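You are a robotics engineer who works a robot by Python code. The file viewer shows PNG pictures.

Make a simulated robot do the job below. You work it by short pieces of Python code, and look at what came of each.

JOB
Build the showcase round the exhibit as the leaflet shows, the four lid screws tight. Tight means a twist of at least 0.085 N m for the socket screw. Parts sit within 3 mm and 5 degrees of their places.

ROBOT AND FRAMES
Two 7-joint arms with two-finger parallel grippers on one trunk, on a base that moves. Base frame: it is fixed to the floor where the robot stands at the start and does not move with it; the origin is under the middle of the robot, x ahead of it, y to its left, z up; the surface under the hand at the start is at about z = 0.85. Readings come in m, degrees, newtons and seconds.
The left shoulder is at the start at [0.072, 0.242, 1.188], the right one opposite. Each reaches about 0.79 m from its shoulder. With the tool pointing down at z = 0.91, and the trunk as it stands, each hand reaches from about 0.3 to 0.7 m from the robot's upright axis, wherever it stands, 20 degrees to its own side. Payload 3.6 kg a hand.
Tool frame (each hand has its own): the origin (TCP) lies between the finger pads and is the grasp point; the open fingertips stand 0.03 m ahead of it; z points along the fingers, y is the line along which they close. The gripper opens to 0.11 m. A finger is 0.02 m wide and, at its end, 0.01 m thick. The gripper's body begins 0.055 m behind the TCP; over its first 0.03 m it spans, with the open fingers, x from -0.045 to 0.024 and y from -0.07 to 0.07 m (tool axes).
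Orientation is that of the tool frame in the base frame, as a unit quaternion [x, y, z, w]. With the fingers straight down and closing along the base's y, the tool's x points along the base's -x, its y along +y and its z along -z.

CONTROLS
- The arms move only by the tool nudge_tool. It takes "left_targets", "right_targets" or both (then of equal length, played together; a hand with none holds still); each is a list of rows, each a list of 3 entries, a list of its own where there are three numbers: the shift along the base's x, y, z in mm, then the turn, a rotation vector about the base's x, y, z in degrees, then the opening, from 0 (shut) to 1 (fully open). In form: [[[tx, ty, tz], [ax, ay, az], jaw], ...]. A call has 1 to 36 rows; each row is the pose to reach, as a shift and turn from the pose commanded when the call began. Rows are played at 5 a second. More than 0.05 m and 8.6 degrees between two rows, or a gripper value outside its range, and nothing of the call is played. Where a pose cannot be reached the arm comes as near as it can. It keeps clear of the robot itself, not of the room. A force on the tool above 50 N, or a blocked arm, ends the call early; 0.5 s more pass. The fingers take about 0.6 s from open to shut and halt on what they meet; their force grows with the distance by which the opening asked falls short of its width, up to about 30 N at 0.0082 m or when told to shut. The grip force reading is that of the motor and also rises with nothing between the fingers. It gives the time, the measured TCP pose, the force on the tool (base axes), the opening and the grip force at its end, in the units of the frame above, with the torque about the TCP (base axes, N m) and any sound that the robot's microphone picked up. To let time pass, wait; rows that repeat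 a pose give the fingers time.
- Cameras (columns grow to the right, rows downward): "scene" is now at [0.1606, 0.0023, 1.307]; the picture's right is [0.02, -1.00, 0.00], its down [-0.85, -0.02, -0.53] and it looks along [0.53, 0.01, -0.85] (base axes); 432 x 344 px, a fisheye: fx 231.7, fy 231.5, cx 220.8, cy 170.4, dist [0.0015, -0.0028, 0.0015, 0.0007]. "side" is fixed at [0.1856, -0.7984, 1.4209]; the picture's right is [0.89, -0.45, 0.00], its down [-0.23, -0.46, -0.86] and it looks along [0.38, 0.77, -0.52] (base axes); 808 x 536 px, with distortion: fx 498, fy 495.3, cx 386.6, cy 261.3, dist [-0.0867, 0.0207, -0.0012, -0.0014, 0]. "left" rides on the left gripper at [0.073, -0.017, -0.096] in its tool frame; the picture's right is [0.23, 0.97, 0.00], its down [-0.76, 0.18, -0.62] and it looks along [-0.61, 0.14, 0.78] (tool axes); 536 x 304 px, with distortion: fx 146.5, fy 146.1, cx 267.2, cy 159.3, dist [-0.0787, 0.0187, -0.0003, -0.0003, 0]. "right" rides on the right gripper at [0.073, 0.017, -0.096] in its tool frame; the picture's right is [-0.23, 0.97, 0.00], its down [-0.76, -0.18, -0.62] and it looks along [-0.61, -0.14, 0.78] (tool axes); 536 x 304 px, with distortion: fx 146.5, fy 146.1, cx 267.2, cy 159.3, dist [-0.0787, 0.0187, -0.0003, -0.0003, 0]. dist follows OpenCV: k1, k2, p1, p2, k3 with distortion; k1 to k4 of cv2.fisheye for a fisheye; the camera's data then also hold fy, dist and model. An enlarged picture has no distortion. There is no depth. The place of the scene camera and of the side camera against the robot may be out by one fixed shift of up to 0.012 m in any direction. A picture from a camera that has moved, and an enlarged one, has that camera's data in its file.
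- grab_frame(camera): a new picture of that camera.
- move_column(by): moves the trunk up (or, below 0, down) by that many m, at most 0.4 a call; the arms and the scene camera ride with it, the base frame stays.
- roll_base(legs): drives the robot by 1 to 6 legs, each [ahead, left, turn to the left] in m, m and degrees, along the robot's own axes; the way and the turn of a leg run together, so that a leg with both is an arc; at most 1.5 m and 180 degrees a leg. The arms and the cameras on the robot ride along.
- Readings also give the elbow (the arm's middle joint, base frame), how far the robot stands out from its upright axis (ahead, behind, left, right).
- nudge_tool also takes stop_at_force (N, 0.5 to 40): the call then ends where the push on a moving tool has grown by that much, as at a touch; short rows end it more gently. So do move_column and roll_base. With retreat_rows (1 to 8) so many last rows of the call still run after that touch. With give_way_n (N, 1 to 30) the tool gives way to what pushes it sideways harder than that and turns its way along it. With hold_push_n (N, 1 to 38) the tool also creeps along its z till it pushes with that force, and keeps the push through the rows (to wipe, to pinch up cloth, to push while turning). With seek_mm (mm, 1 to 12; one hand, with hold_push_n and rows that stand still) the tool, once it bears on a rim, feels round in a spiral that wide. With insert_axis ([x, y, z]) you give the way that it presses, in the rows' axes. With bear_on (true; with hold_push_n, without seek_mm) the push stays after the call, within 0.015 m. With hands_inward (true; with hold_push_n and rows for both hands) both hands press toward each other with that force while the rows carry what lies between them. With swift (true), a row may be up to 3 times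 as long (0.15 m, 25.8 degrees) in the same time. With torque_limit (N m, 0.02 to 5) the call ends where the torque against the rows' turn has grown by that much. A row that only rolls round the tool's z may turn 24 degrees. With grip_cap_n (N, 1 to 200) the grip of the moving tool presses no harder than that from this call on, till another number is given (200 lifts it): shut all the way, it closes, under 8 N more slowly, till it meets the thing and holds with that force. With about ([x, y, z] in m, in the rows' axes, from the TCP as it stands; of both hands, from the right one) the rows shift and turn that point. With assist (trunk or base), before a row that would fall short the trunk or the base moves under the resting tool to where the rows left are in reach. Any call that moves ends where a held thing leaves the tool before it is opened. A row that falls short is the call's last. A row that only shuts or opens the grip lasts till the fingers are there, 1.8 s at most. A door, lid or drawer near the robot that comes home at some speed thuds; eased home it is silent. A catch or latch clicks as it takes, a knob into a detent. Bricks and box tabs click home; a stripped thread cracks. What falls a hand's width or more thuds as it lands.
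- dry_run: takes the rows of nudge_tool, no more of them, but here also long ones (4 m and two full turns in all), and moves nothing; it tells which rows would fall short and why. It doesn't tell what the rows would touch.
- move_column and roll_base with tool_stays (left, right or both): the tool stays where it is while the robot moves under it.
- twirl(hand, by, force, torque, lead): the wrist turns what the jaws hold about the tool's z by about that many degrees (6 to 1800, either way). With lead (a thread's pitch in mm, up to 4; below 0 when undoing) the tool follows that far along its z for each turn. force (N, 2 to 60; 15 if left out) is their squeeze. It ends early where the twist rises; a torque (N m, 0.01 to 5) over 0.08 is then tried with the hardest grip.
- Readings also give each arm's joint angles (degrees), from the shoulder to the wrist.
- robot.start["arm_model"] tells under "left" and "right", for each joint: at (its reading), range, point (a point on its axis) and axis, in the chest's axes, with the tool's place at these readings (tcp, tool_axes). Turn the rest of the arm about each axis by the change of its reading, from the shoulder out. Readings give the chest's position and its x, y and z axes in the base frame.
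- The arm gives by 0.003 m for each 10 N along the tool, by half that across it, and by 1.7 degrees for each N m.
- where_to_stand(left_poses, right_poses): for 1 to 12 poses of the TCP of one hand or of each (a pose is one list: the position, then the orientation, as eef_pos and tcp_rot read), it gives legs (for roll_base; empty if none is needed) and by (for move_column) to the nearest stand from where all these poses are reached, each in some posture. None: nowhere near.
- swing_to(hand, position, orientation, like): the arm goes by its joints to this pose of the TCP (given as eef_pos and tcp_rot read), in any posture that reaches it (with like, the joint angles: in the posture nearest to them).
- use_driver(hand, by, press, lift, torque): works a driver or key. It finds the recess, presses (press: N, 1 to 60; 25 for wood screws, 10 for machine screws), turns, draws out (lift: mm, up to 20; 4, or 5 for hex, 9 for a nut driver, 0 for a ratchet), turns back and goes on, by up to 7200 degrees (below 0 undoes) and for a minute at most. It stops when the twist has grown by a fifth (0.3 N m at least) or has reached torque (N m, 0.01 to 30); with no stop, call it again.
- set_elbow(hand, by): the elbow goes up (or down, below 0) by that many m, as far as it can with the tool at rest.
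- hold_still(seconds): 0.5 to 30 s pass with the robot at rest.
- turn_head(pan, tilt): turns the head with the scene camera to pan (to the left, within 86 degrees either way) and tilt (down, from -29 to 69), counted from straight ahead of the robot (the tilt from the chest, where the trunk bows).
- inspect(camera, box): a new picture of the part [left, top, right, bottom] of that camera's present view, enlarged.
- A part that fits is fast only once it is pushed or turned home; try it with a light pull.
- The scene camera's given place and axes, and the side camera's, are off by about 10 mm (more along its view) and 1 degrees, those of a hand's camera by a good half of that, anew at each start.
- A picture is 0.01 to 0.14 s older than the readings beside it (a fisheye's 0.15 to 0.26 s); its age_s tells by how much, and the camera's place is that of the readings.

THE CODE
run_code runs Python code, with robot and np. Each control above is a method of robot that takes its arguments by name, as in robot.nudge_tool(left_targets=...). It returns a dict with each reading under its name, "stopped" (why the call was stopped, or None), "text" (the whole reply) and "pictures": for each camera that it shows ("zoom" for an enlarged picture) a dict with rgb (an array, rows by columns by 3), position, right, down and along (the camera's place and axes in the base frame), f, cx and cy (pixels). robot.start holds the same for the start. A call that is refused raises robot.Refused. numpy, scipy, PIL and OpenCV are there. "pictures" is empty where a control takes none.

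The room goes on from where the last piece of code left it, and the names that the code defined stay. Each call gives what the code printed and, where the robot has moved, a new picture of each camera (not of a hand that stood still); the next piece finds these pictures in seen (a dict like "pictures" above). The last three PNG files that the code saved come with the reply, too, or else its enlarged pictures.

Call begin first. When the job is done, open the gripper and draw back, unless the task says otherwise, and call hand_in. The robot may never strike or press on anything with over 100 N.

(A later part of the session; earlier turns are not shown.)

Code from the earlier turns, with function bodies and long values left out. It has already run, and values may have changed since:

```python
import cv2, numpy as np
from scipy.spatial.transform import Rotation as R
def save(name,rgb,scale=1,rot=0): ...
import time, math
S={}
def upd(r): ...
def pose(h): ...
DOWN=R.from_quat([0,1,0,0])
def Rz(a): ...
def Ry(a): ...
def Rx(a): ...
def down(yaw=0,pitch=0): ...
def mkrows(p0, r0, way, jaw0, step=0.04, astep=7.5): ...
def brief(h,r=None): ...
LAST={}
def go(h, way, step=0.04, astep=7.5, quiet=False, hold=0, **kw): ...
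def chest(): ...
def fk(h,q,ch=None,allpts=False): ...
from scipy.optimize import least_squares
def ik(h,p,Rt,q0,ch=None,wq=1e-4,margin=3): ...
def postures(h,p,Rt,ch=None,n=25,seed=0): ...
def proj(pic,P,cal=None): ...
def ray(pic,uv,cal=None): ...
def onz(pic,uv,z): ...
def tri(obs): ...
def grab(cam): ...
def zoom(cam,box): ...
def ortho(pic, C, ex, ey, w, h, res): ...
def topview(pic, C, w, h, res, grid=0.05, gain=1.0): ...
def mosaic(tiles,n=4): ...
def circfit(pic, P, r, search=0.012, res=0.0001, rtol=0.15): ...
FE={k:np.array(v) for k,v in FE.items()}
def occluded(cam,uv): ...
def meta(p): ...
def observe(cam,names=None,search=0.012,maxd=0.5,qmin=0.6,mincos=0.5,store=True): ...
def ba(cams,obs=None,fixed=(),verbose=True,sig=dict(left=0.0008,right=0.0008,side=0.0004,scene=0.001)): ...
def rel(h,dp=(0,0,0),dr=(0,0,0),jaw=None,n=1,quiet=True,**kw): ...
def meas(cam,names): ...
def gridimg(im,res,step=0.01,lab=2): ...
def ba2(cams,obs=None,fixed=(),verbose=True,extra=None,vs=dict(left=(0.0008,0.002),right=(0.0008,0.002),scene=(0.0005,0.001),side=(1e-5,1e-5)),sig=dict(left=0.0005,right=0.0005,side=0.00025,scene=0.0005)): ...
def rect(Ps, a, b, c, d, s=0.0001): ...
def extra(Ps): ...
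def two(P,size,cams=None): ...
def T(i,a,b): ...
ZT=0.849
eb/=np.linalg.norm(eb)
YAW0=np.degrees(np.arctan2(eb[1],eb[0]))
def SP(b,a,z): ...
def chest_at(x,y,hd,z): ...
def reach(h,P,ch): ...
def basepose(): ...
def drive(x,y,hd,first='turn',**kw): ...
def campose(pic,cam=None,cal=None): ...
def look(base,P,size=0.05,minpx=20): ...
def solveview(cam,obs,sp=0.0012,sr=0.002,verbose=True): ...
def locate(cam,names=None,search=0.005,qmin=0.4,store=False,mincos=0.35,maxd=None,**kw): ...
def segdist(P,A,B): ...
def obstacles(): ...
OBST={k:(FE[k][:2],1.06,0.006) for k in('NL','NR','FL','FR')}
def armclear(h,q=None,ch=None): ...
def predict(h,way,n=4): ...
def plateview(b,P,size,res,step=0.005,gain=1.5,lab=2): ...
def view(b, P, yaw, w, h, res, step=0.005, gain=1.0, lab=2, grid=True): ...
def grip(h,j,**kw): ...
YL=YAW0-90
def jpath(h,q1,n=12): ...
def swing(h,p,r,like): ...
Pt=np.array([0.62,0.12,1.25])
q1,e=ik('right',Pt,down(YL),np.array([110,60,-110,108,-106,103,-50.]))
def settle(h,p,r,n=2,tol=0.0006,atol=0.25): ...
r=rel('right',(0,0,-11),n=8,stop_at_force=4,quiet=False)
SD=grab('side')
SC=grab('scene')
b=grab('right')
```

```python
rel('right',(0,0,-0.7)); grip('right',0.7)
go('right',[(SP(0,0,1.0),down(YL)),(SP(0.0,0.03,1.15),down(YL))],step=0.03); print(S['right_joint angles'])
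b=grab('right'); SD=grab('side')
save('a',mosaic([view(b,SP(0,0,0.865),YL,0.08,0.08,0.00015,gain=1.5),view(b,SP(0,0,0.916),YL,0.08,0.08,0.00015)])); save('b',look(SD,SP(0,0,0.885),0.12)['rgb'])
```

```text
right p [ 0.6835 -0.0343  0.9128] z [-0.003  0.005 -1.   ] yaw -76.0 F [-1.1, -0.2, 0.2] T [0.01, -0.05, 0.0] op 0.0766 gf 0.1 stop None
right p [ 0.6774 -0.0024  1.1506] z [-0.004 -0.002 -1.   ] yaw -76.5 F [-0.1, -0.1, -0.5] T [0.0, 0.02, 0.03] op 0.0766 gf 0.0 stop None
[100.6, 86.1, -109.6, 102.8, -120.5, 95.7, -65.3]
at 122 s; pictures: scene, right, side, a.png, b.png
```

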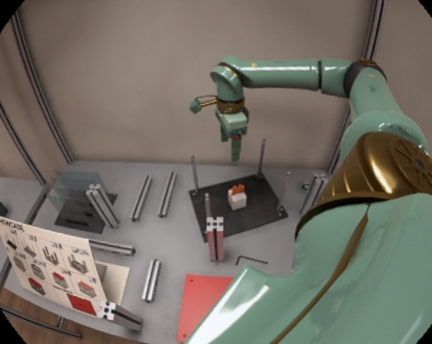

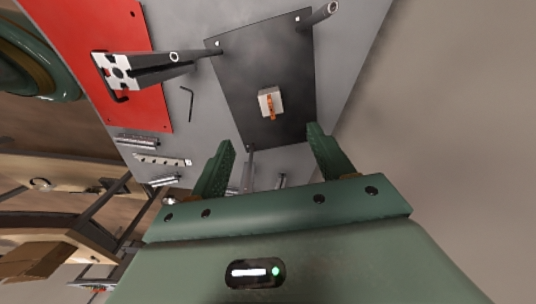

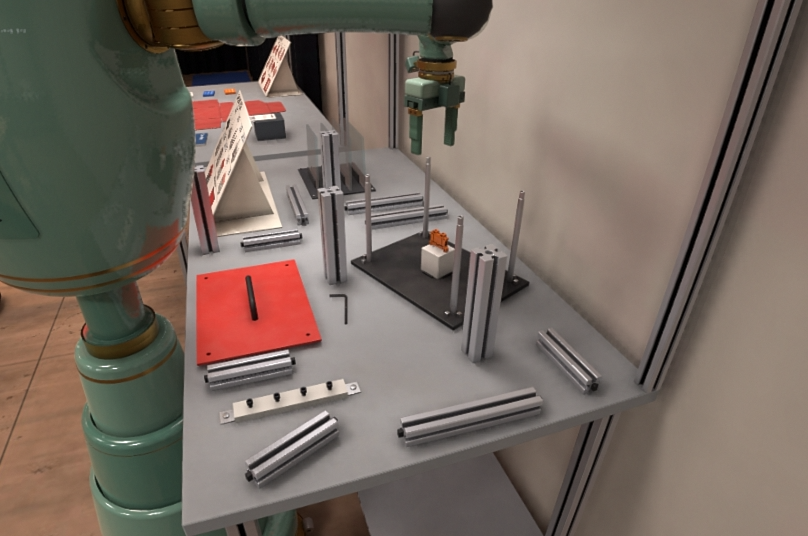

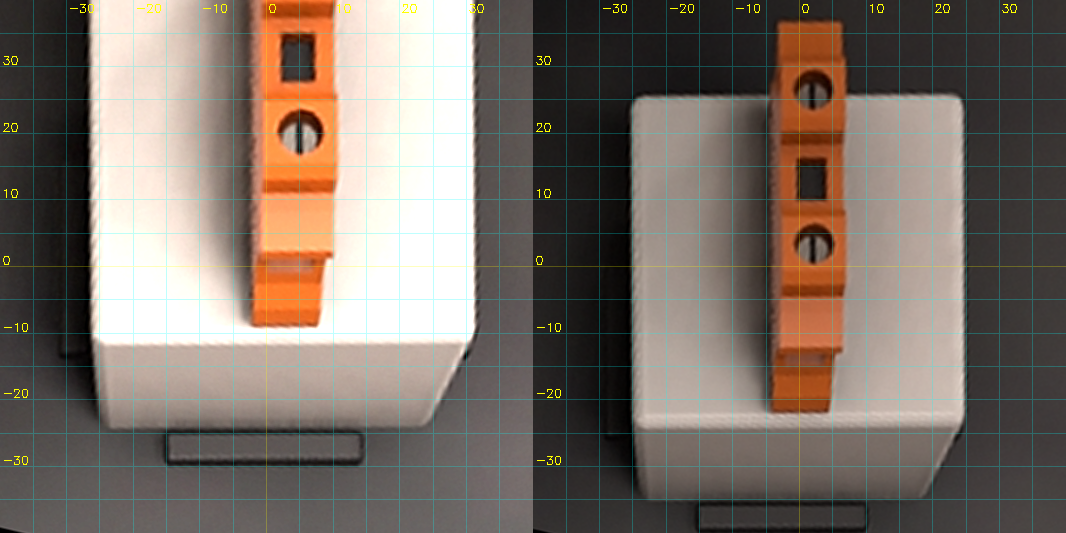

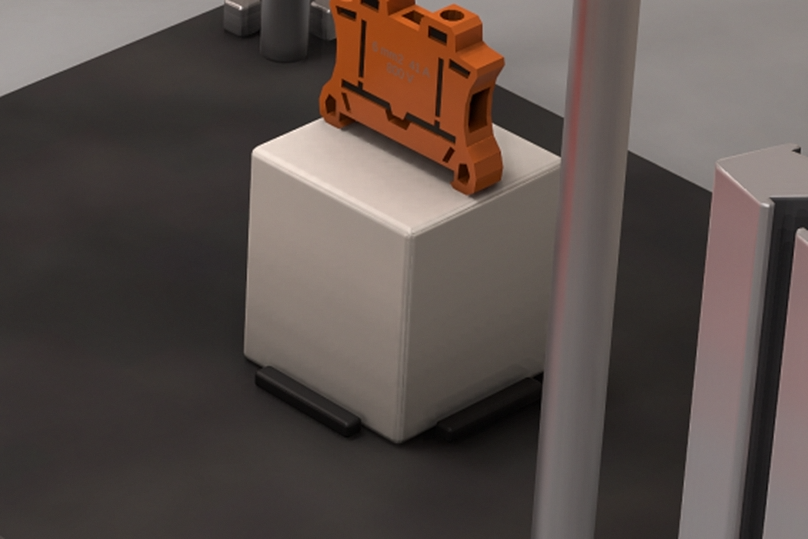

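```python
pc=FE['pc']
predict('right',[([pc[0],pc[1]-0.02,1.13],down(-93))])
go('right',[([pc[0]+0.04,pc[1]+0.02,1.15],down(-93)),([pc[0],pc[1]-0.02,1.13],down(-93))]); print(S['right_joint angles'],S['right_elbow'])
b=locate('right')
save('a',view(b,pc,0,0.05,0.05,0.00005,step=0.002,lab=2,gain=0.9))
```

```text
[0.486 0.032 1.13 ] [  95.   84. -112.  140. -132.   93.   -7.] err 0.0000 ('wrist', 'pc', 0.119)
right p [0.4866 0.0311 1.1295] z [ 0.004 -0.002 -1.   ] yaw -93.1 F [0.3, 0.1, 0.7] T [0.02, 0.0, 0.02] op 0.0766 gf 0.0 stop None
[90.6, 84.3, -109.1, 140.2, -133.4, 92.8, -6.7] [0.5457, -0.2433, 1.3895]
right view shift [-0.24 -0.21 -0.35] turn [ 0.05 -0.04 -0.03] ['lid1 0.13', 'lid2 0.02', 'lid4 0.08', 'pc 0.03', 'NL 0.07', 'FR 0.04']
at 125 s; pictures: scene, right, side, a.png
```

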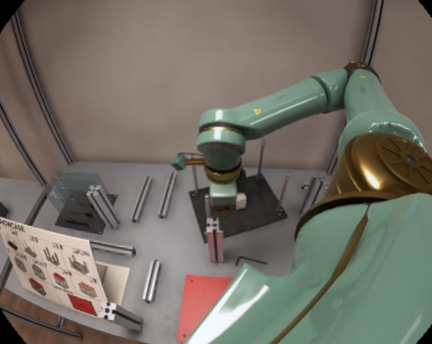

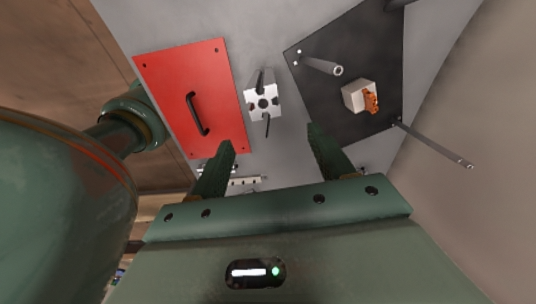

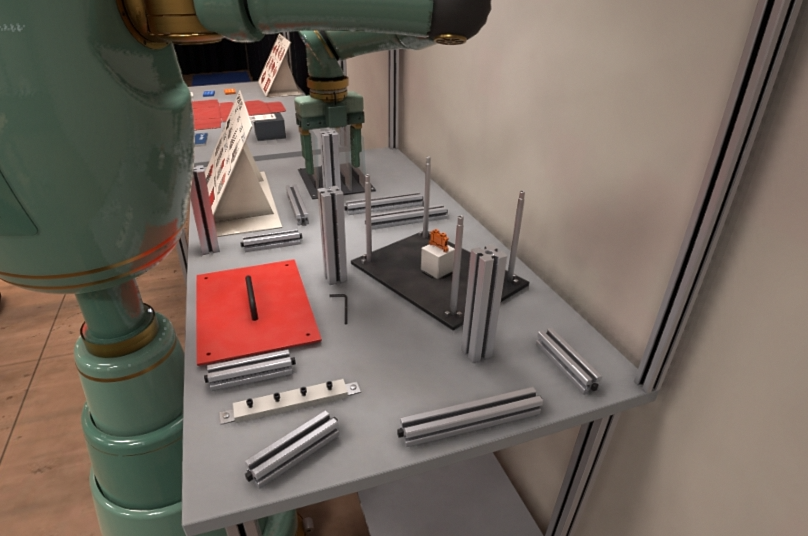

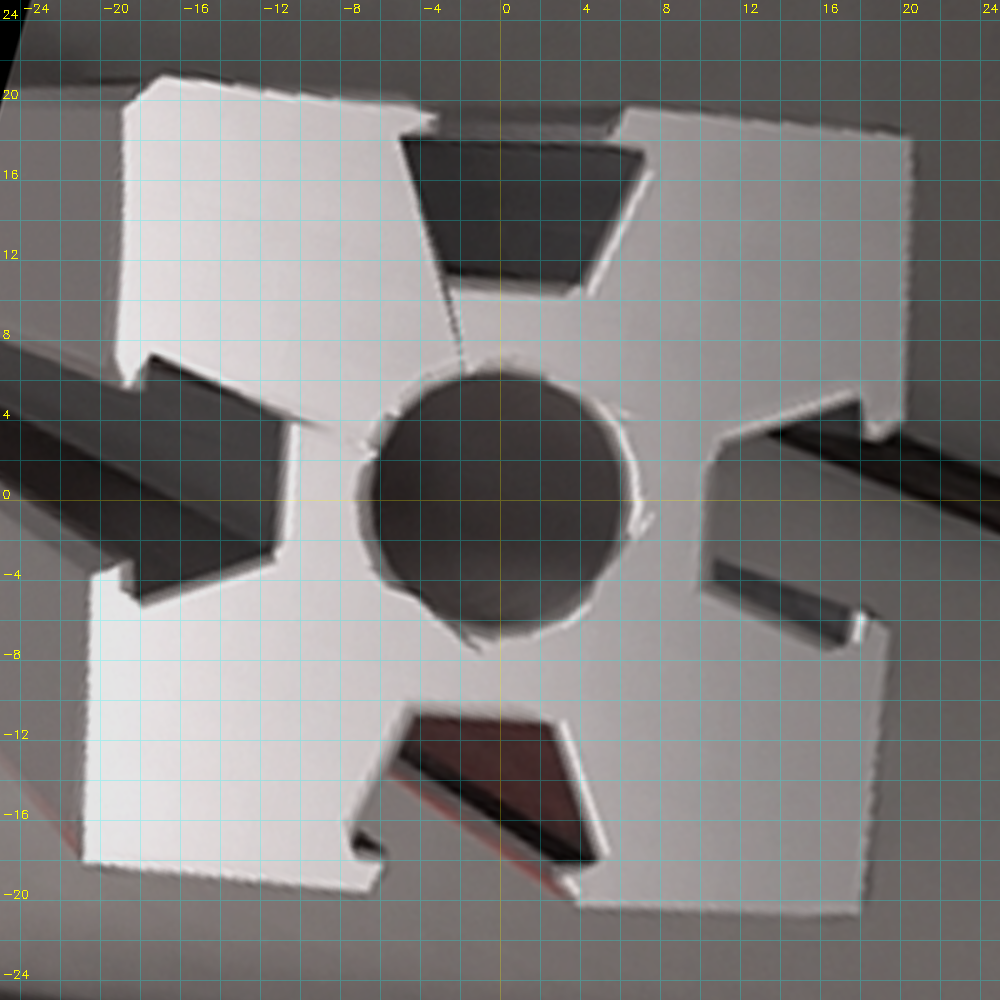

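```python
from scipy.optimize import minimize
def prep(pic):
    if 'L' not in pic:
        pic['L']=np.log(pic['rgb'].astype(np.float32)+15); pic['G']={}
    return pic
def grads(pic,sig):
    prep(pic); sig=round(max(0.7,sig),1)
    if sig not in pic['G']:
        L=cv2.GaussianBlur(pic['L'],(0,0),sig)
        pic['G'][sig]=(cv2.Sobel(L,cv2.CV_32F,1,0,ksize=3)/8*sig,cv2.Sobel(L,cv2.CV_32F,0,1,ksize=3)/8*sig)
    return pic['G'][sig]
def samples(segs,step=0.002):
    P=[];D=[]
    for A,B in segs:
        A=np.array(A,float);B=np.array(B,float); n=max(1,int(np.linalg.norm(B-A)/step)); t=(np.arange(n)+0.5)/n
        P.append(A+t[:,None]*(B-A)); D.append(np.tile((B-A)/np.linalg.norm(B-A),(n,1)))
    return np.vstack(P),np.vstack(D)
def resp(pic,uv,nrm,sig):
    gx,gy=grads(pic,sig); mx=np.ascontiguousarray(uv[...,0],np.float32); my=np.ascontiguousarray(uv[...,1],np.float32)
    a=cv2.remap(gx,mx,my,cv2.INTER_LINEAR); b=cv2.remap(gy,mx,my,cv2.INTER_LINEAR)
    n=np.linalg.norm(a*nrm[...,0,None]+b*nrm[...,1,None],axis=-1); t=np.linalg.norm(-a*nrm[...,1,None]+b*nrm[...,0,None],axis=-1)
    return np.clip(n-0.7*t,0,None)
def fit(pics,model,p0,r0,sig=(3,3,3,1,1,3),rng=(0.003,0.0015,0.0008),step=0.002,show=True,coarse=0,thr=0.02):
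    # sig: prior in mm and degrees along the part's own axes
    p0=np.array(p0,float); sg=np.r_[np.array(sig[:3])/1000,np.radians(sig[3:])]+1e-7
    def PZ(x): return p0+r0.apply(x[:3]), r0*R.from_rotvec(x[3:])
    def setup(x):
        p,r=PZ(x); out=[]
        for pic in pics:
            c=r.inv().apply(campose(pic)[0]-p); segs=model(c)
            if not len(segs): continue
            P,D=samples(segs,step); W=p+r.apply(P); uv=proj(pic,W); t=proj(pic,W+r.apply(D)*0.001)-uv
            t/=np.linalg.norm(t,axis=1,keepdims=True)+1e-9; n=np.stack([-t[:,1],t[:,0]],1); H,Wd=pic['rgb'].shape[:2]
            pc_,Rc=campose(pic); dep=(W-pc_)@Rc[:,2]
            ok=(uv[:,0]>3)&(uv[:,0]<Wd-4)&(uv[:,1]>3)&(uv[:,1]<H-4)&(dep>0.01)
            if 'hide' in pic: ok&=~pic['hide'](W)
            if ok.sum(): out.append((pic,P[ok],uv[ok],n[ok],pic['f']/dep[ok]))
        return out
    x=np.zeros(6)
    if coarse:
        st=setup(x); best=None; g=np.arange(-coarse,coarse+1e-9,0.0007)
        for dx in g:
            for dy in g:
                p,r=PZ(np.array([dx,dy,0,0,0,0])); sc=0
                for pic,P,uv,n,k in st: sc+=np.sqrt(np.minimum(resp(pic,proj(pic,p+r.apply(P))[None],n[None],0.0005*k.mean()),0.15)).sum()
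                if best is None or sc>best[0]: best=(sc,dx,dy)
        x[:2]=best[1:]
    for rg in rng:
        data=[]
        for pic,P,uv,n,k in setup(x):
            ds=np.linspace(-1,1,41); off=ds[None,:]*rg*k[:,None]
            G=resp(pic,uv[:,None,:]+off[...,None]*n[:,None,:],np.broadcast_to(n[:,None,:],off.shape+(2,)),max(1.0,rg*k.mean()/7))
            pk=(G>=np.roll(G,1,1))&(G>=np.roll(G,-1,1)); pk[:,0]=pk[:,-1]=False
            sc=np.where(pk,np.sqrt(np.minimum(G,0.25))*np.exp(-ds**2*0.8),0); i=sc.argmax(1); ar=np.arange(len(i)); ok=(G[ar,i]>thr)&(sc[ar,i]>0)
            data.append((pic,P[ok],(uv+off[ar,i][:,None]*n)[ok],n[ok],k[ok],len(ok)))
        def f(x):
            p,r=PZ(x); res=[]
            for pic,P,E,n,k,_ in data:
                if len(P):
                    e=((proj(pic,p+r.apply(P))-E)*n).sum(1)/k/(rg/4); res.append(np.sign(e)*np.sqrt(np.log1p(e*e))*0.5)
            return np.concatenate(res+[x/sg])
        x=least_squares(f,x,x_scale=np.r_[[0.001]*3,[0.01]*3],max_nfev=20).x
    p,r=PZ(x); ims=[]; q=[]
    for pic,P,E,n,k,N in data:
        e=np.abs(((proj(pic,p+r.apply(P))-E)*n).sum(1)/k) if len(P) else np.zeros(0); q.append(round(float((e<0.0003).sum()/N),2))
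    LAST['fitq']=q
    if show: LAST['ims']=[overlay(pic,model,p,r) for pic in pics]
    return p,r
def overlay(pic,model,p,r,col=(0,255,0),im=None):
    im=np.ascontiguousarray(pic['rgb']).astype(np.uint8).copy() if im is None else im
    segs=model(r.inv().apply(campose(pic)[0]-p))
    if len(segs):
        P,_=samples(segs,0.0012); W=p+r.apply(P); pc_,Rc=campose(pic); W=W[(W-pc_)@Rc[:,2]>0.01]
        for u,v in proj(pic,W):
            if 0<=u<im.shape[1] and 0<=v<im.shape[0]: im[int(round(v))%im.shape[0],int(round(u))%im.shape[1]]=col
    return im
def rot4(segs):
    return [(Rz(90*k).apply(A),Rz(90*k).apply(B)) for k in range(4) for A,B in segs]
_top=rot4([(np.array(A)/1000,np.array(B)/1000) for A,B in[((19.7,6,0),(19.7,18,0)),((19.7,-6,0),(19.7,-18,0)),((10.8,-3,0),(10.8,3,0)),((11.5,3.7,0),(17.5,5.9,0)),((11.5,-3.7,0),(17.5,-5.9,0))]])
_top+=[(0.0064*np.array([np.cos(a),np.sin(a),0]),0.0064*np.array([np.cos(a+0.3),np.sin(a+0.3),0])) for a in np.arange(0,6.2,0.3)]
def m_posttop(c): return _top
def yawof(r): x=r.apply([1,0,0]); return float(np.degrees(np.arctan2(x[1],x[0])))
def tiltof(r): z=r.apply([0,0,1]); return np.round(np.degrees(z[:2]),2)
def findpost(b,P,yaw,coarse=0.002):
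    z=look(b,P,0.065); p,r=fit([z],m_posttop,P,Rz(yaw),sig=(3,3,0.5,0.01,0.01,10),step=0.001,coarse=coarse,rng=(0.002,0.002,0.001,0.0006)); print('post',np.round(p*1000,1),round(yawof(r),2),LAST['fitq']); return p,yawof(r)
t0=time.time(); p,y=findpost(b,pc,-1); print(time.time()-t0); ims=LAST['ims']
SD=grab('side')
for k,y0 in(('pr',-2),('pnl',-5),('pfl',-5),('pc',-2)):
    findpost(SD,FE[k],y0); ims+=[cv2.resize(LAST['ims'][0],(536,358),interpolation=cv2.INTER_AREA)]
save('a',mosaic(ims,3))
```

```text
post [ 485.5   52.7 1049.2] -3.95 [0.93]
1.0805885791778564
post [ 613.2 -278.2 1049.1] -3.15 [0.65]
post [ 267.5  301.9 1048.8] -4.94 [0.51]
post [ 622.8  422.9 1049.2] -5.04 [0.66]
post [ 485.2   51.7 1049.2] -3.64 [0.78]
at 125 s; pictures: a.png
```

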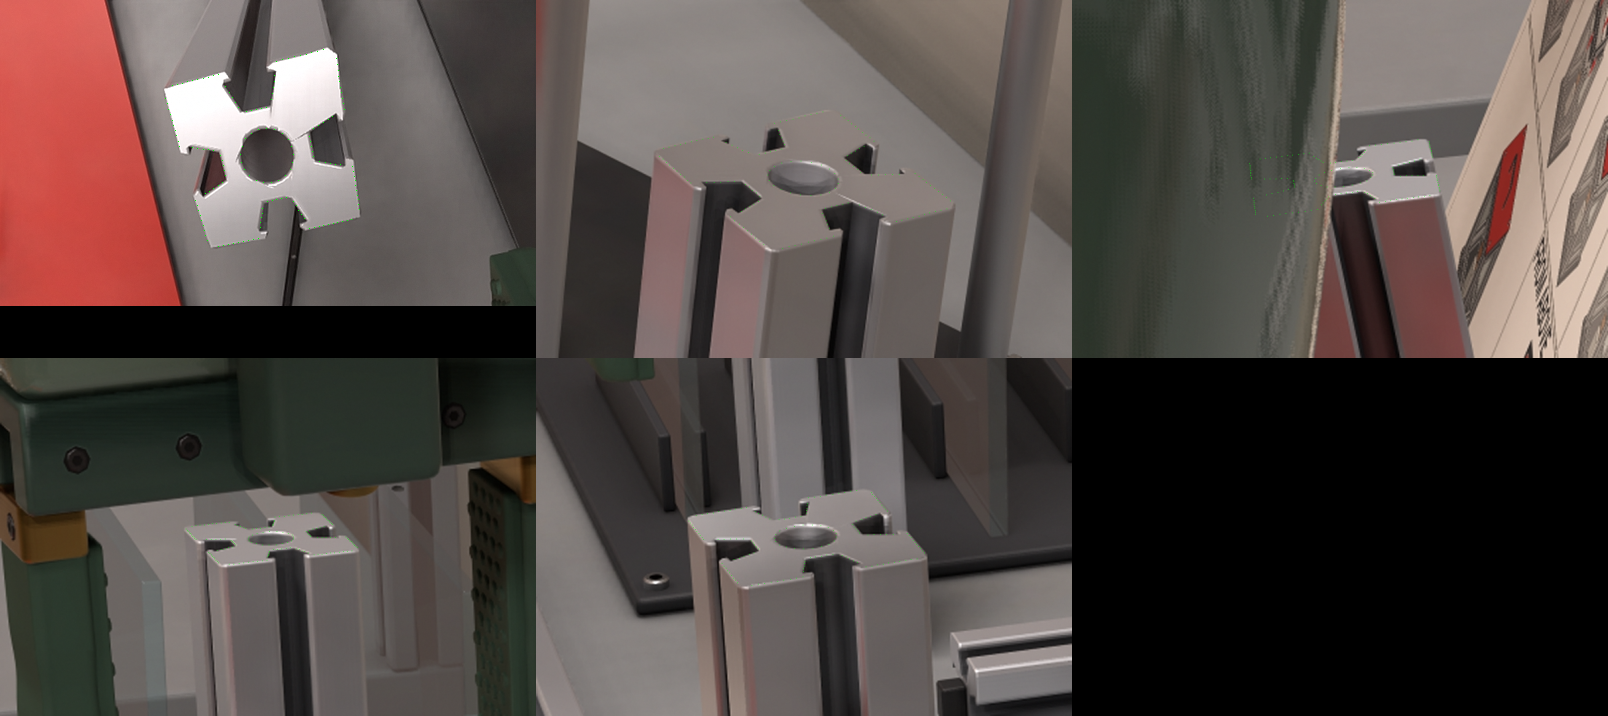

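```python
PY={'pc':-3.8,'pr':-3.15,'pnl':-4.9,'pfl':-5.0}
P=np.array([0.4855,0.0525,1.035]); rr=down(PY['pc']-90)
go('right',[(P+[0,0,0.06],rr,0.62)],step=0.02); go('right',[(P,rr)],step=0.01,stop_at_force=6); settle('right',P,rr); brief('right')
grip('right',0); G0=pose('right')
go('right',[(P+[0,0,0.02],rr)],step=0.01)
print(S['right_joint angles'])
```

```text
right p [0.4847 0.0518 1.0954] z [ 0.001 -0.007 -1.   ] yaw -93.9 F [-0.8, 0.7, -0.8] T [-0.01, 0.0, -0.01] op 0.0684 gf 0.1 stop None
right p [0.4857 0.0538 1.0339] z [ 0.003  0.003 -1.   ] yaw -94.0 F [0.1, -0.1, 0.3] T [0.0, -0.01, -0.02] op 0.0684 gf 0.2 stop None
right p [0.4846 0.0525 1.0347] z [ 0.  0. -1.] yaw -94.1 F [0.3, -0.6, 0.6] T [0.02, -0.01, 0.01] op 0.0684 gf 0.1 stop None
right p [0.4855 0.0528 1.033 ] z [-0.001  0.001 -1.   ] yaw -94.1 F [0.1, -0.1, 0.9] T [0.08, -0.02, 0.0] op 0.0401 gf 29.7 stop None
right p [0.484  0.0522 1.0555] z [-0.001  0.001 -1.   ] yaw -94.1 F [-0.2, 0.4, -2.2] T [-0.04, 0.04, 0.0] op 0.0401 gf 30.6 stop None
[78.4, 74.6, -111.3, 131.4, -139.3, 80.2, 4.2]
at 132 s; pictures: scene, right, side
```

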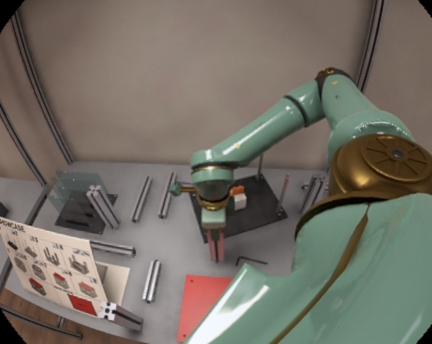

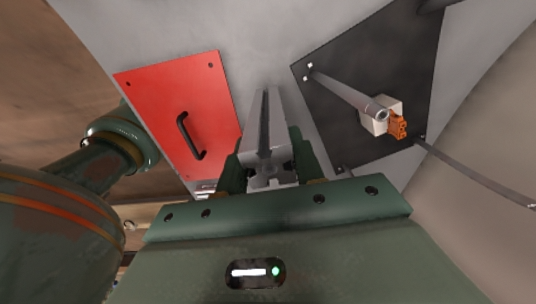

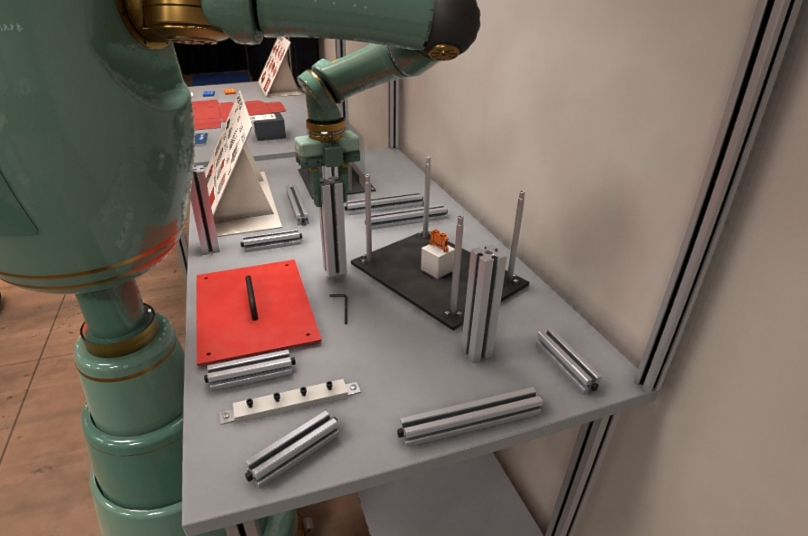

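```python
SD=grab('side'); SC=grab('scene')
for uv in[(398,149),(500,251),(560,310),(625,368),(655,400),(183,532)]: print(uv,np.round(onz(SD,uv,ZT),3))
for uv in[(100,161),(200,165),(300,173)]: print(uv,np.round(onz(SC,uv,ZT),3))
z=zoom('side',[560,280,720,440]); z2=zoom('side',[350,90,450,190]); save('a',np.vstack([z['rgb'],z2['rgb']]))
z3=zoom('scene',[240,100,370,230]); save('b',topview(z3,[0.8,-0.25,ZT],0.6,0.4,0.0006))
```

```text
(398, 149) [1.008 0.767 0.849]
(500, 251) [ 0.871 -0.008  0.849]
(560, 310) [ 0.831 -0.249  0.849]
(625, 368) [ 0.814 -0.425  0.849]
(655, 400) [ 0.798 -0.499  0.849]
(183, 532) [ 0.115 -0.391  0.849]
(100, 161) [0.994 0.6   0.849]
(200, 165) [0.917 0.099 0.849]
(300, 173) [ 0.83  -0.329  0.849]
at 132 s; pictures: a.png, b.png
```

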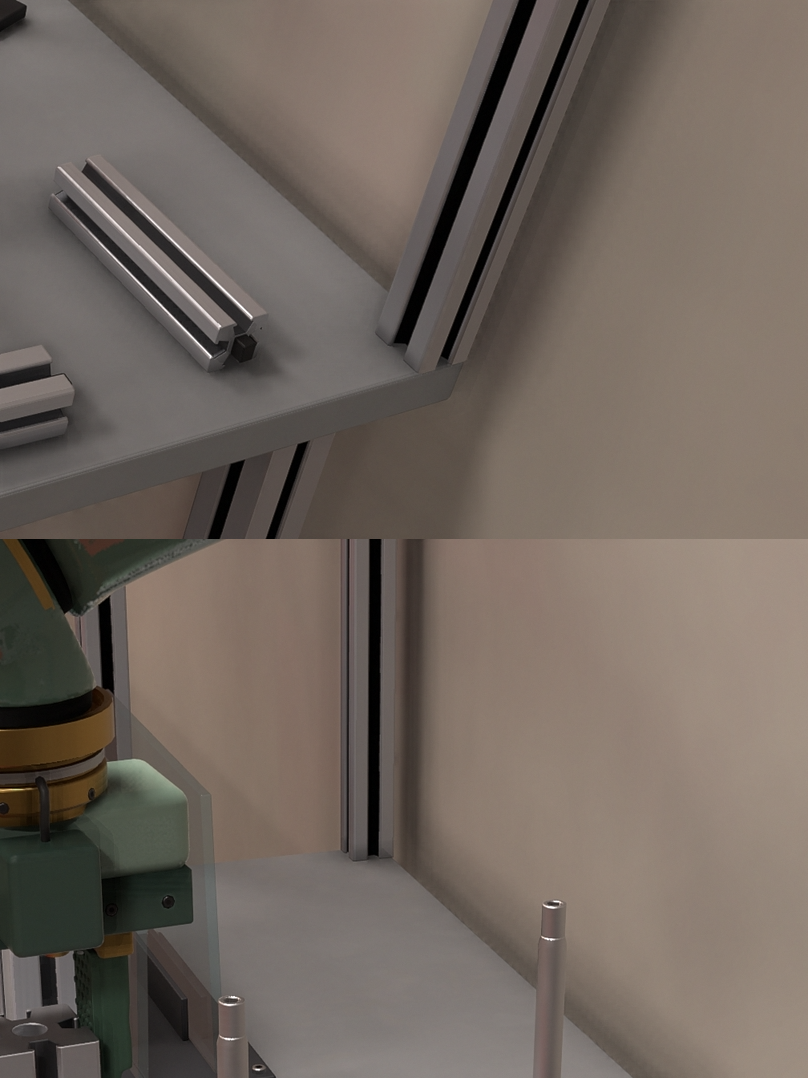

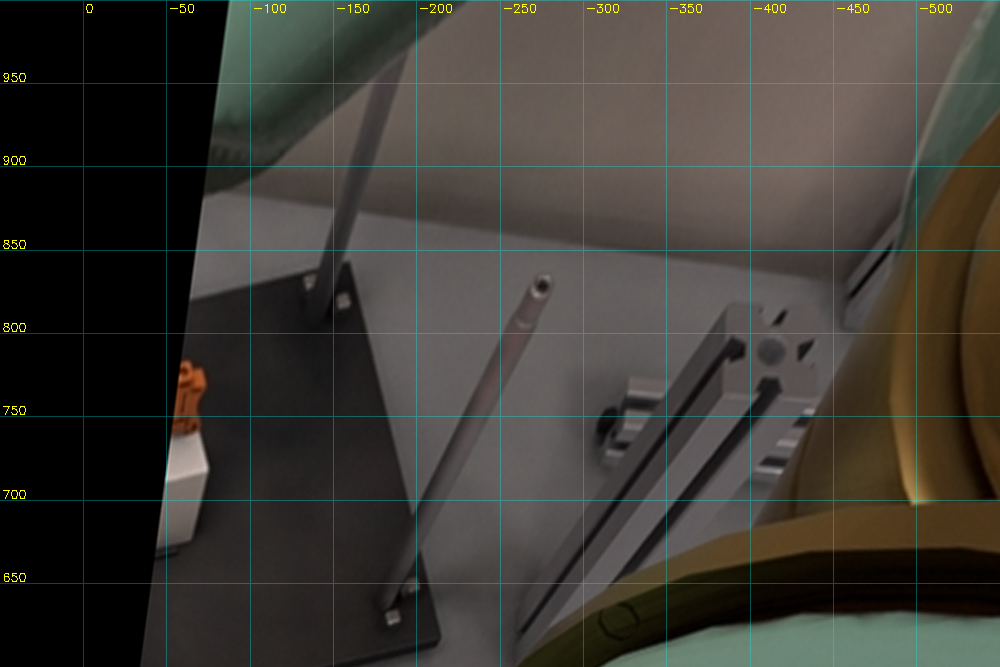

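```python
del OBST['pc']; FE_old=dict(FE); del FE['pc']
def m_post(c,z0=0.002,z1=0.07):
    # origin in the middle of the foot; silhouettes, slot mouths and foot edges
    segs=[]; h=0.0199; ch=0.0012
    V=np.array([[sx*(h-a),sy*(h-b)] for sx in(1,-1) for sy in(1,-1) for a,b in((ch,0),(0,ch))])
    d=-c[:2]/np.linalg.norm(c[:2]); t=np.array([-d[1],d[0]]); ang=((V-c[:2])@t)/((V-c[:2])@d)
    for i in(ang.argmin(),ang.argmax()): segs.append((np.r_[V[i],z0],np.r_[V[i],z1]))
    for k in range(4):
        r=Rz(90*k); cl=r.inv().apply(c)
        if cl[0]>0.02+0.3*abs(cl[1]):
            for s in(1,-1):
                segs.append((r.apply([0.0199,s*0.006,0.0002]),r.apply([0.0199,s*0.018,0.0002])))
                if s*cl[1]>0: segs.append((r.apply([0.0195,s*0.0045,z0]),r.apply([0.0195,s*0.0045,z1])))
    return segs
T=FE['FR']
predict('right',[([0.50,0.06,1.28],rr),([0.70,0.02,1.28],down(YL)),([T[0],T[1],1.27],down(YL)),([T[0],T[1],1.045],down(YL))])
go('right',[([0.4855,0.0525,1.12],rr),([0.50,0.06,1.28],rr)],step=0.03); print(S['right_joint angles'])
go('right',[([0.70,0.02,1.28],down(YL))],step=0.03); print(S['right_joint angles'])
go('right',[([T[0],T[1],1.275],down(YL))],step=0.02,stop_at_force=8); print(S['right_joint angles'])
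```

```text
[0.5  0.06 1.28] [ 109.   79.  -93.  135. -119.  121.  -20.] err 0.0000 ('wrist', 'NL', 0.132)
[0.7  0.02 1.28] [ 111.   80. -100.   95. -128.  123.  -81.] err 0.0000 ('wrist', 'NL', 0.28)
[ 0.796 -0.134  1.27 ] [ 114.   87. -102.   68. -136.  124. -116.] err 0.0000 ('wrist', 'FR', 0.269)
[ 0.796 -0.134  1.045] [  82.   78. -115.   59.  -91.   70.  -97.] err 0.0000 ('wrist', 'FR', 0.044)
right p [0.5014 0.06   1.2806] z [ 0.007 -0.002 -1.   ] yaw -93.5 F [-0.3, 0.3, -3.2] T [0.0, 0.03, -0.01] op 0.0401 gf 30.4 stop None
[106.8, 79.4, -91.3, 135.2, -119.9, 121.1, -21.1]
right p [0.6999 0.0203 1.2786] z [ 0.002 -0.004 -1.   ] yaw -76.2 F [-0.4, -0.1, -2.3] T [0.01, -0.02, 0.0] op 0.0401 gf 30.2 stop None
[105.9, 80.3, -95.0, 95.0, -129.7, 123.3, -81.4]
right p [ 0.795  -0.1351  1.2753] z [ 0.002 -0.004 -1.   ] yaw -76.2 F [-0.9, -0.1, -3.0] T [-0.02, -0.03, -0.03] op 0.0401 gf 30.0 stop None
[106.2, 86.9, -93.5, 68.2, -138.0, 125.8, -116.9]
at 144 s; pictures: scene, right, side
```

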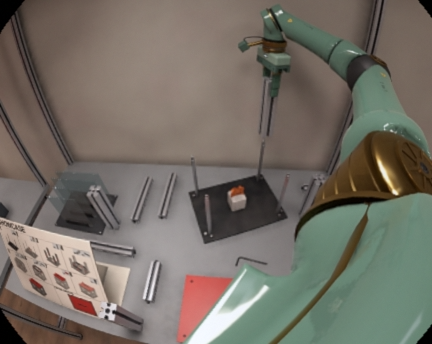

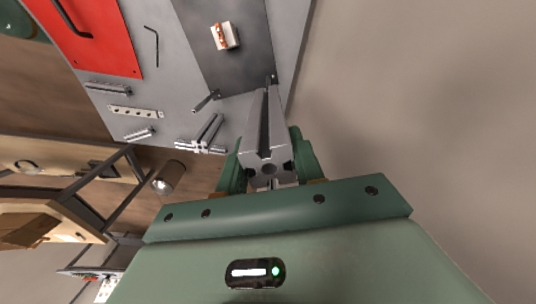

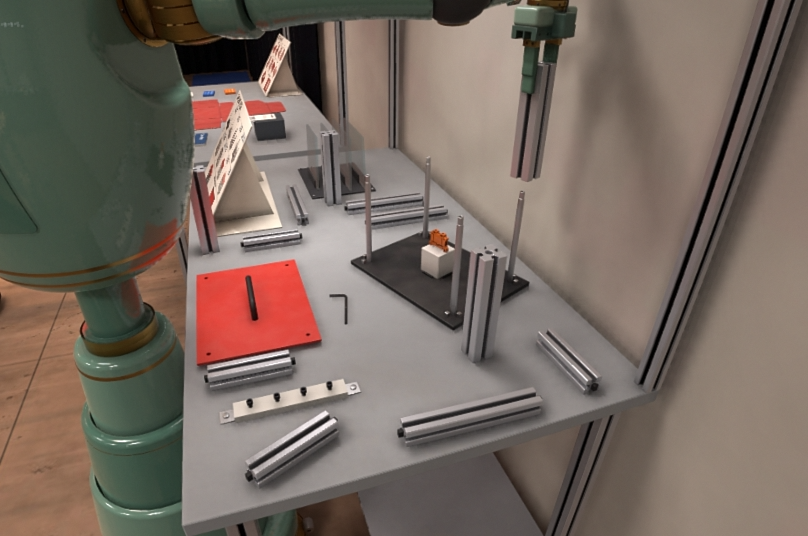

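```python
def m_rod(c,rad=0.0057,z0=-0.025,z1=-0.085):
    d=-c[:2]/np.linalg.norm(c[:2]); t=np.array([-d[1],d[0]])
    return [(np.r_[s*rad*t,z0],np.r_[s*rad*t,z1]) for s in(1,-1)]
def heldpost(T,drop,h='right',cams=('side','scene'),zr=(-0.025,-0.085)):
    p,q=pose(h); foot=p+q.apply([0,0,drop]); r0=q*DOWN.inv()
    r0=r0*Rz(90*round((YAW0-yawof(r0))/90))
    bs=[grab(c) for c in cams]
    pics=[look(b,foot+[0,0,0.005],0.13) for b in bs]+[look(b,foot+[0,0,0.10],0.13) for b in bs]
    rp=[look(b,T+[0,0,np.mean(zr)],0.09) for b in bs]
    pr_,_=fit(rp,lambda c:m_rod(c,z0=zr[0],z1=zr[1]),T,Rz(0),sig=(3,3,0.001,0.001,0.001,0.001),rng=(0.002,0.001)); q1=LAST['fitq']; ims=LAST['ims']
    pp,rp_=fit(pics,lambda c:m_post(c,0.002,0.145),foot,r0,sig=(3,3,3,1,1,2),rng=(0.003,0.002,0.001,0.001))
    print('rod',np.round((pr_-T)*1000,2),q1,'foot-T',np.round((pp-T)*1000,2),'foot-rod',np.round((pp-pr_)*1000,2),'tilt',tiltof(rp_),'dyaw',round(yawof(rp_)-YAW0,2),LAST['fitq'])
    LAST['ims']=LAST['ims'][:len(cams)]+ims
    return pp,rp_,pr_
pp,rp_,pr_=heldpost(T,0.184); save('a',mosaic(LAST['ims'],2))
```

```text
rod [-0.67 -0.16  0.  ] [0.5, 0.78] foot-T [-0.47 -1.25 30.02] foot-rod [ 0.2  -1.1  30.02] tilt [-0.05  0.32] dyaw 0.24 [1.0, 0.65, 0.96, 0.73]
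at 144 s; pictures: a.png
```

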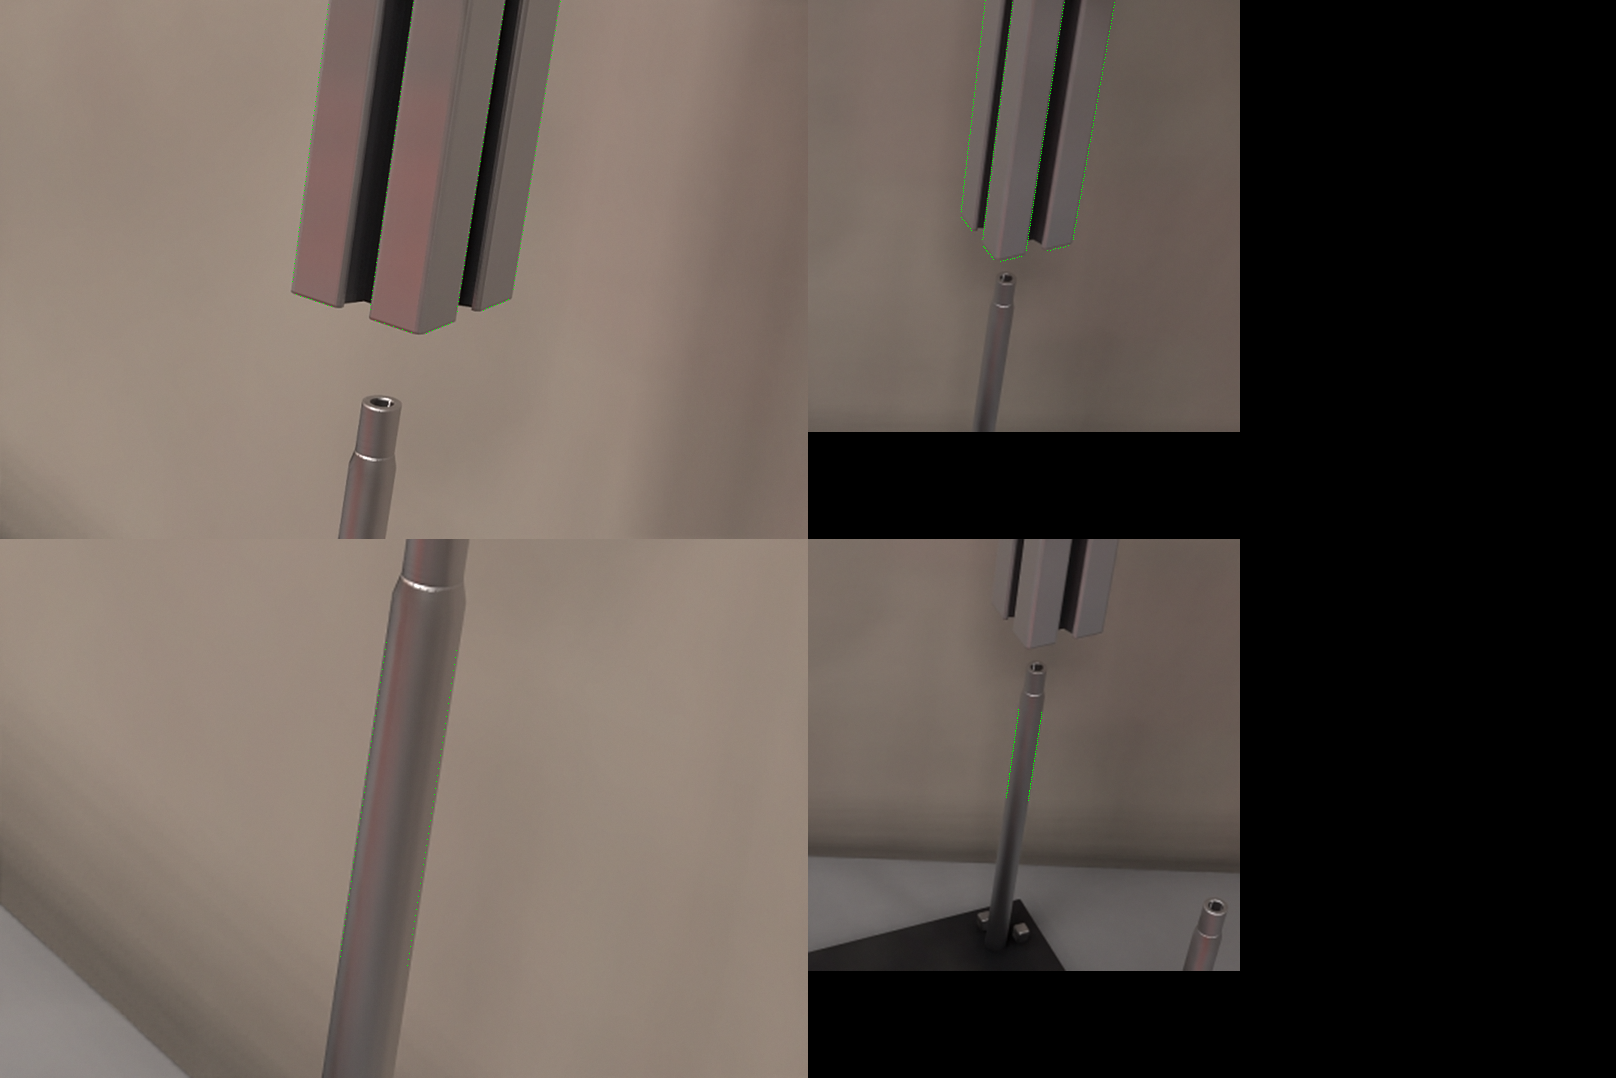

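```python
def m_rod(c,rad=0.00595,z0=-0.025,z1=-0.085):
    d=-c[:2]/np.linalg.norm(c[:2]); t=np.array([-d[1],d[0]])
    return [(np.r_[s*rad*t,z0],np.r_[s*rad*t,z1]) for s in(1,-1)]
d=(pr_-pp)*1000; rel('right',(d[0],d[1],-25),n=4,quiet=False)
pp,rp_,pr_=heldpost(T,0.184); save('a',mosaic(LAST['ims'][:2],2))
```

```text
right p [ 0.7943 -0.1345  1.2508] z [ 0.002 -0.004 -1.   ] yaw -76.2 F [-0.1, 0.6, -2.4] T [-0.02, -0.02, -0.01] op 0.0401 gf 30.2 stop None
rod [-0.62 -0.28  0.  ] [1.0, 0.97] foot-T [-0.4  -0.42  5.83] foot-rod [ 0.22 -0.14  5.83] tilt [0.06 0.32] dyaw 0.2 [0.98, 0.55, 0.98, 0.63]
at 145 s; pictures: scene, right, side, a.png
```

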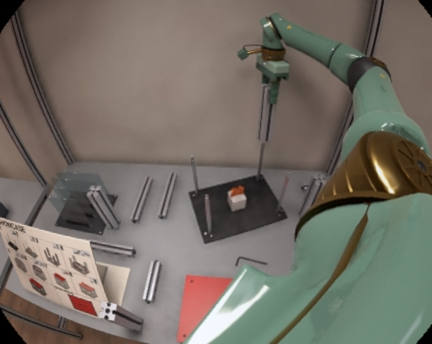

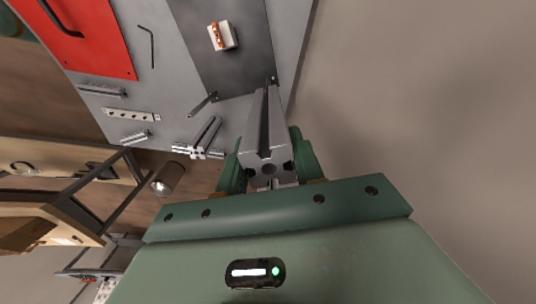

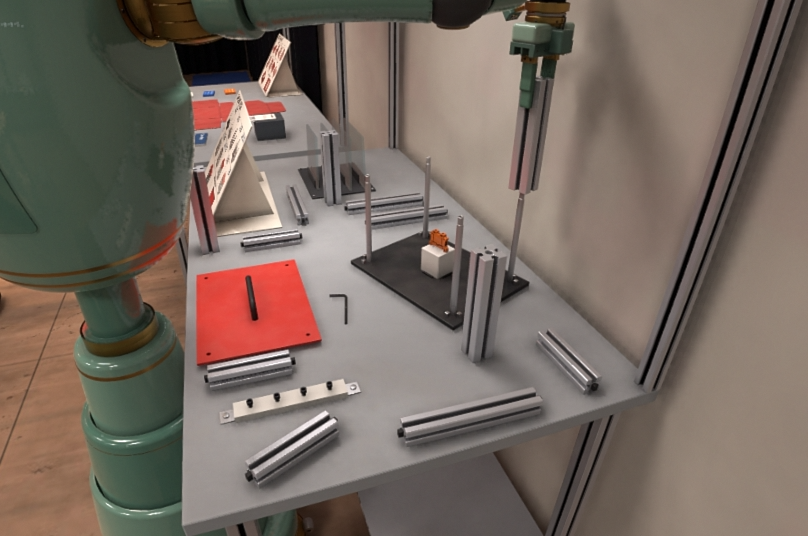

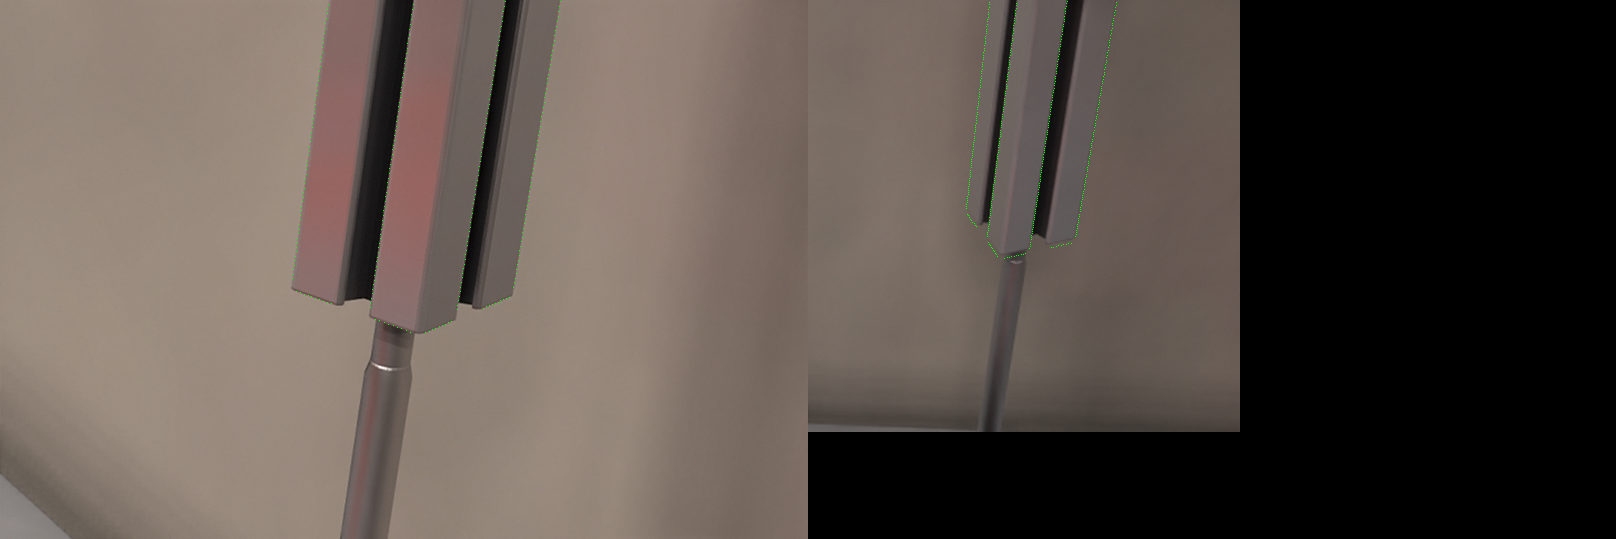

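```python
rel('right',(0,0,-35),n=12,stop_at_force=8,quiet=False)
if not S['stopped']:
    rel('right',(-0.2,-0.4,-60),(0.15,0,0),n=14,stop_at_force=10,quiet=False); print(S['right_joint angles'])
if not S['stopped']:
    rel('right',(0,-0.4,-60),(0.15,0,0),n=14,stop_at_force=10,quiet=False); print(S['right_joint angles'])
```

```text
right p [ 0.7955 -0.1347  1.215 ] z [ 0.  0. -1.] yaw -76.2 F [-0.8, -0.4, -3.1] T [-0.05, -0.03, -0.03] op 0.0401 gf 29.8 stop None
right p [ 0.7952 -0.1354  1.1548] z [-0.002  0.001 -1.   ] yaw -76.2 F [-0.8, -0.5, -2.6] T [-0.02, 0.02, 0.04] op 0.0401 gf 30.2 stop None
[89.6, 86.9, -99.9, 67.9, -114.0, 94.8, -101.5]
right p [ 0.7972 -0.1344  1.0967] z [-0.002  0.001 -1.   ] yaw -76.2 F [-0.6, -1.1, -2.8] T [-0.07, 0.03, -0.01] op 0.0401 gf 29.6 stop None
[80.8, 83.4, -102.6, 63.8, -103.6, 81.6, -98.1]
at 154 s; pictures: scene, right, side
```

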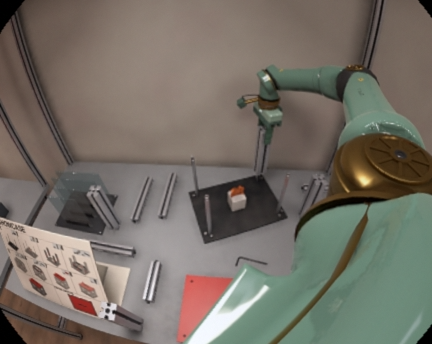

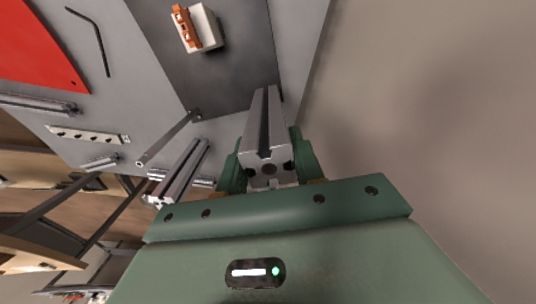

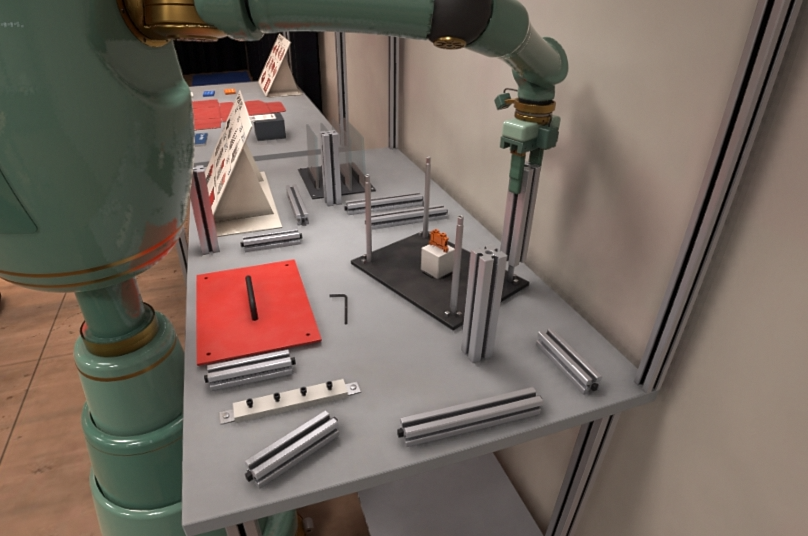

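```python
rel('right',(-0.5,0,-38),n=10,stop_at_force=8,quiet=False)
if not S['stopped']: rel('right',(0,0,-19),n=12,stop_at_force=8,quiet=False)
SD=grab('side'); SC=grab('scene')
save('a',np.hstack([look(SD,[T[0],T[1],0.87],0.09)['rgb'][50:482],look(SC,[T[0],T[1],0.87],0.09)['rgb']]))
```

```text
right p [ 0.7951 -0.1348  1.0572] z [-0.     0.003 -1.   ] yaw -76.2 F [0.3, 0.4, -2.8] T [-0.05, 0.0, -0.01] op 0.0401 gf 30.4 stop None
right p [ 0.7963 -0.134   1.0464] z [-0.     0.003 -1.   ] yaw -76.2 F [0.8, -0.8, -2.2] T [-0.08, -0.02, 0.02] op 0.0401 gf 30.2 stop stopped in row 11 (right hand): the force on the tool changed by as much as was asked; the commanded pose now lies on the row's line, as far along as the tool got
at 159 s; pictures: scene, right, side, a.png
```

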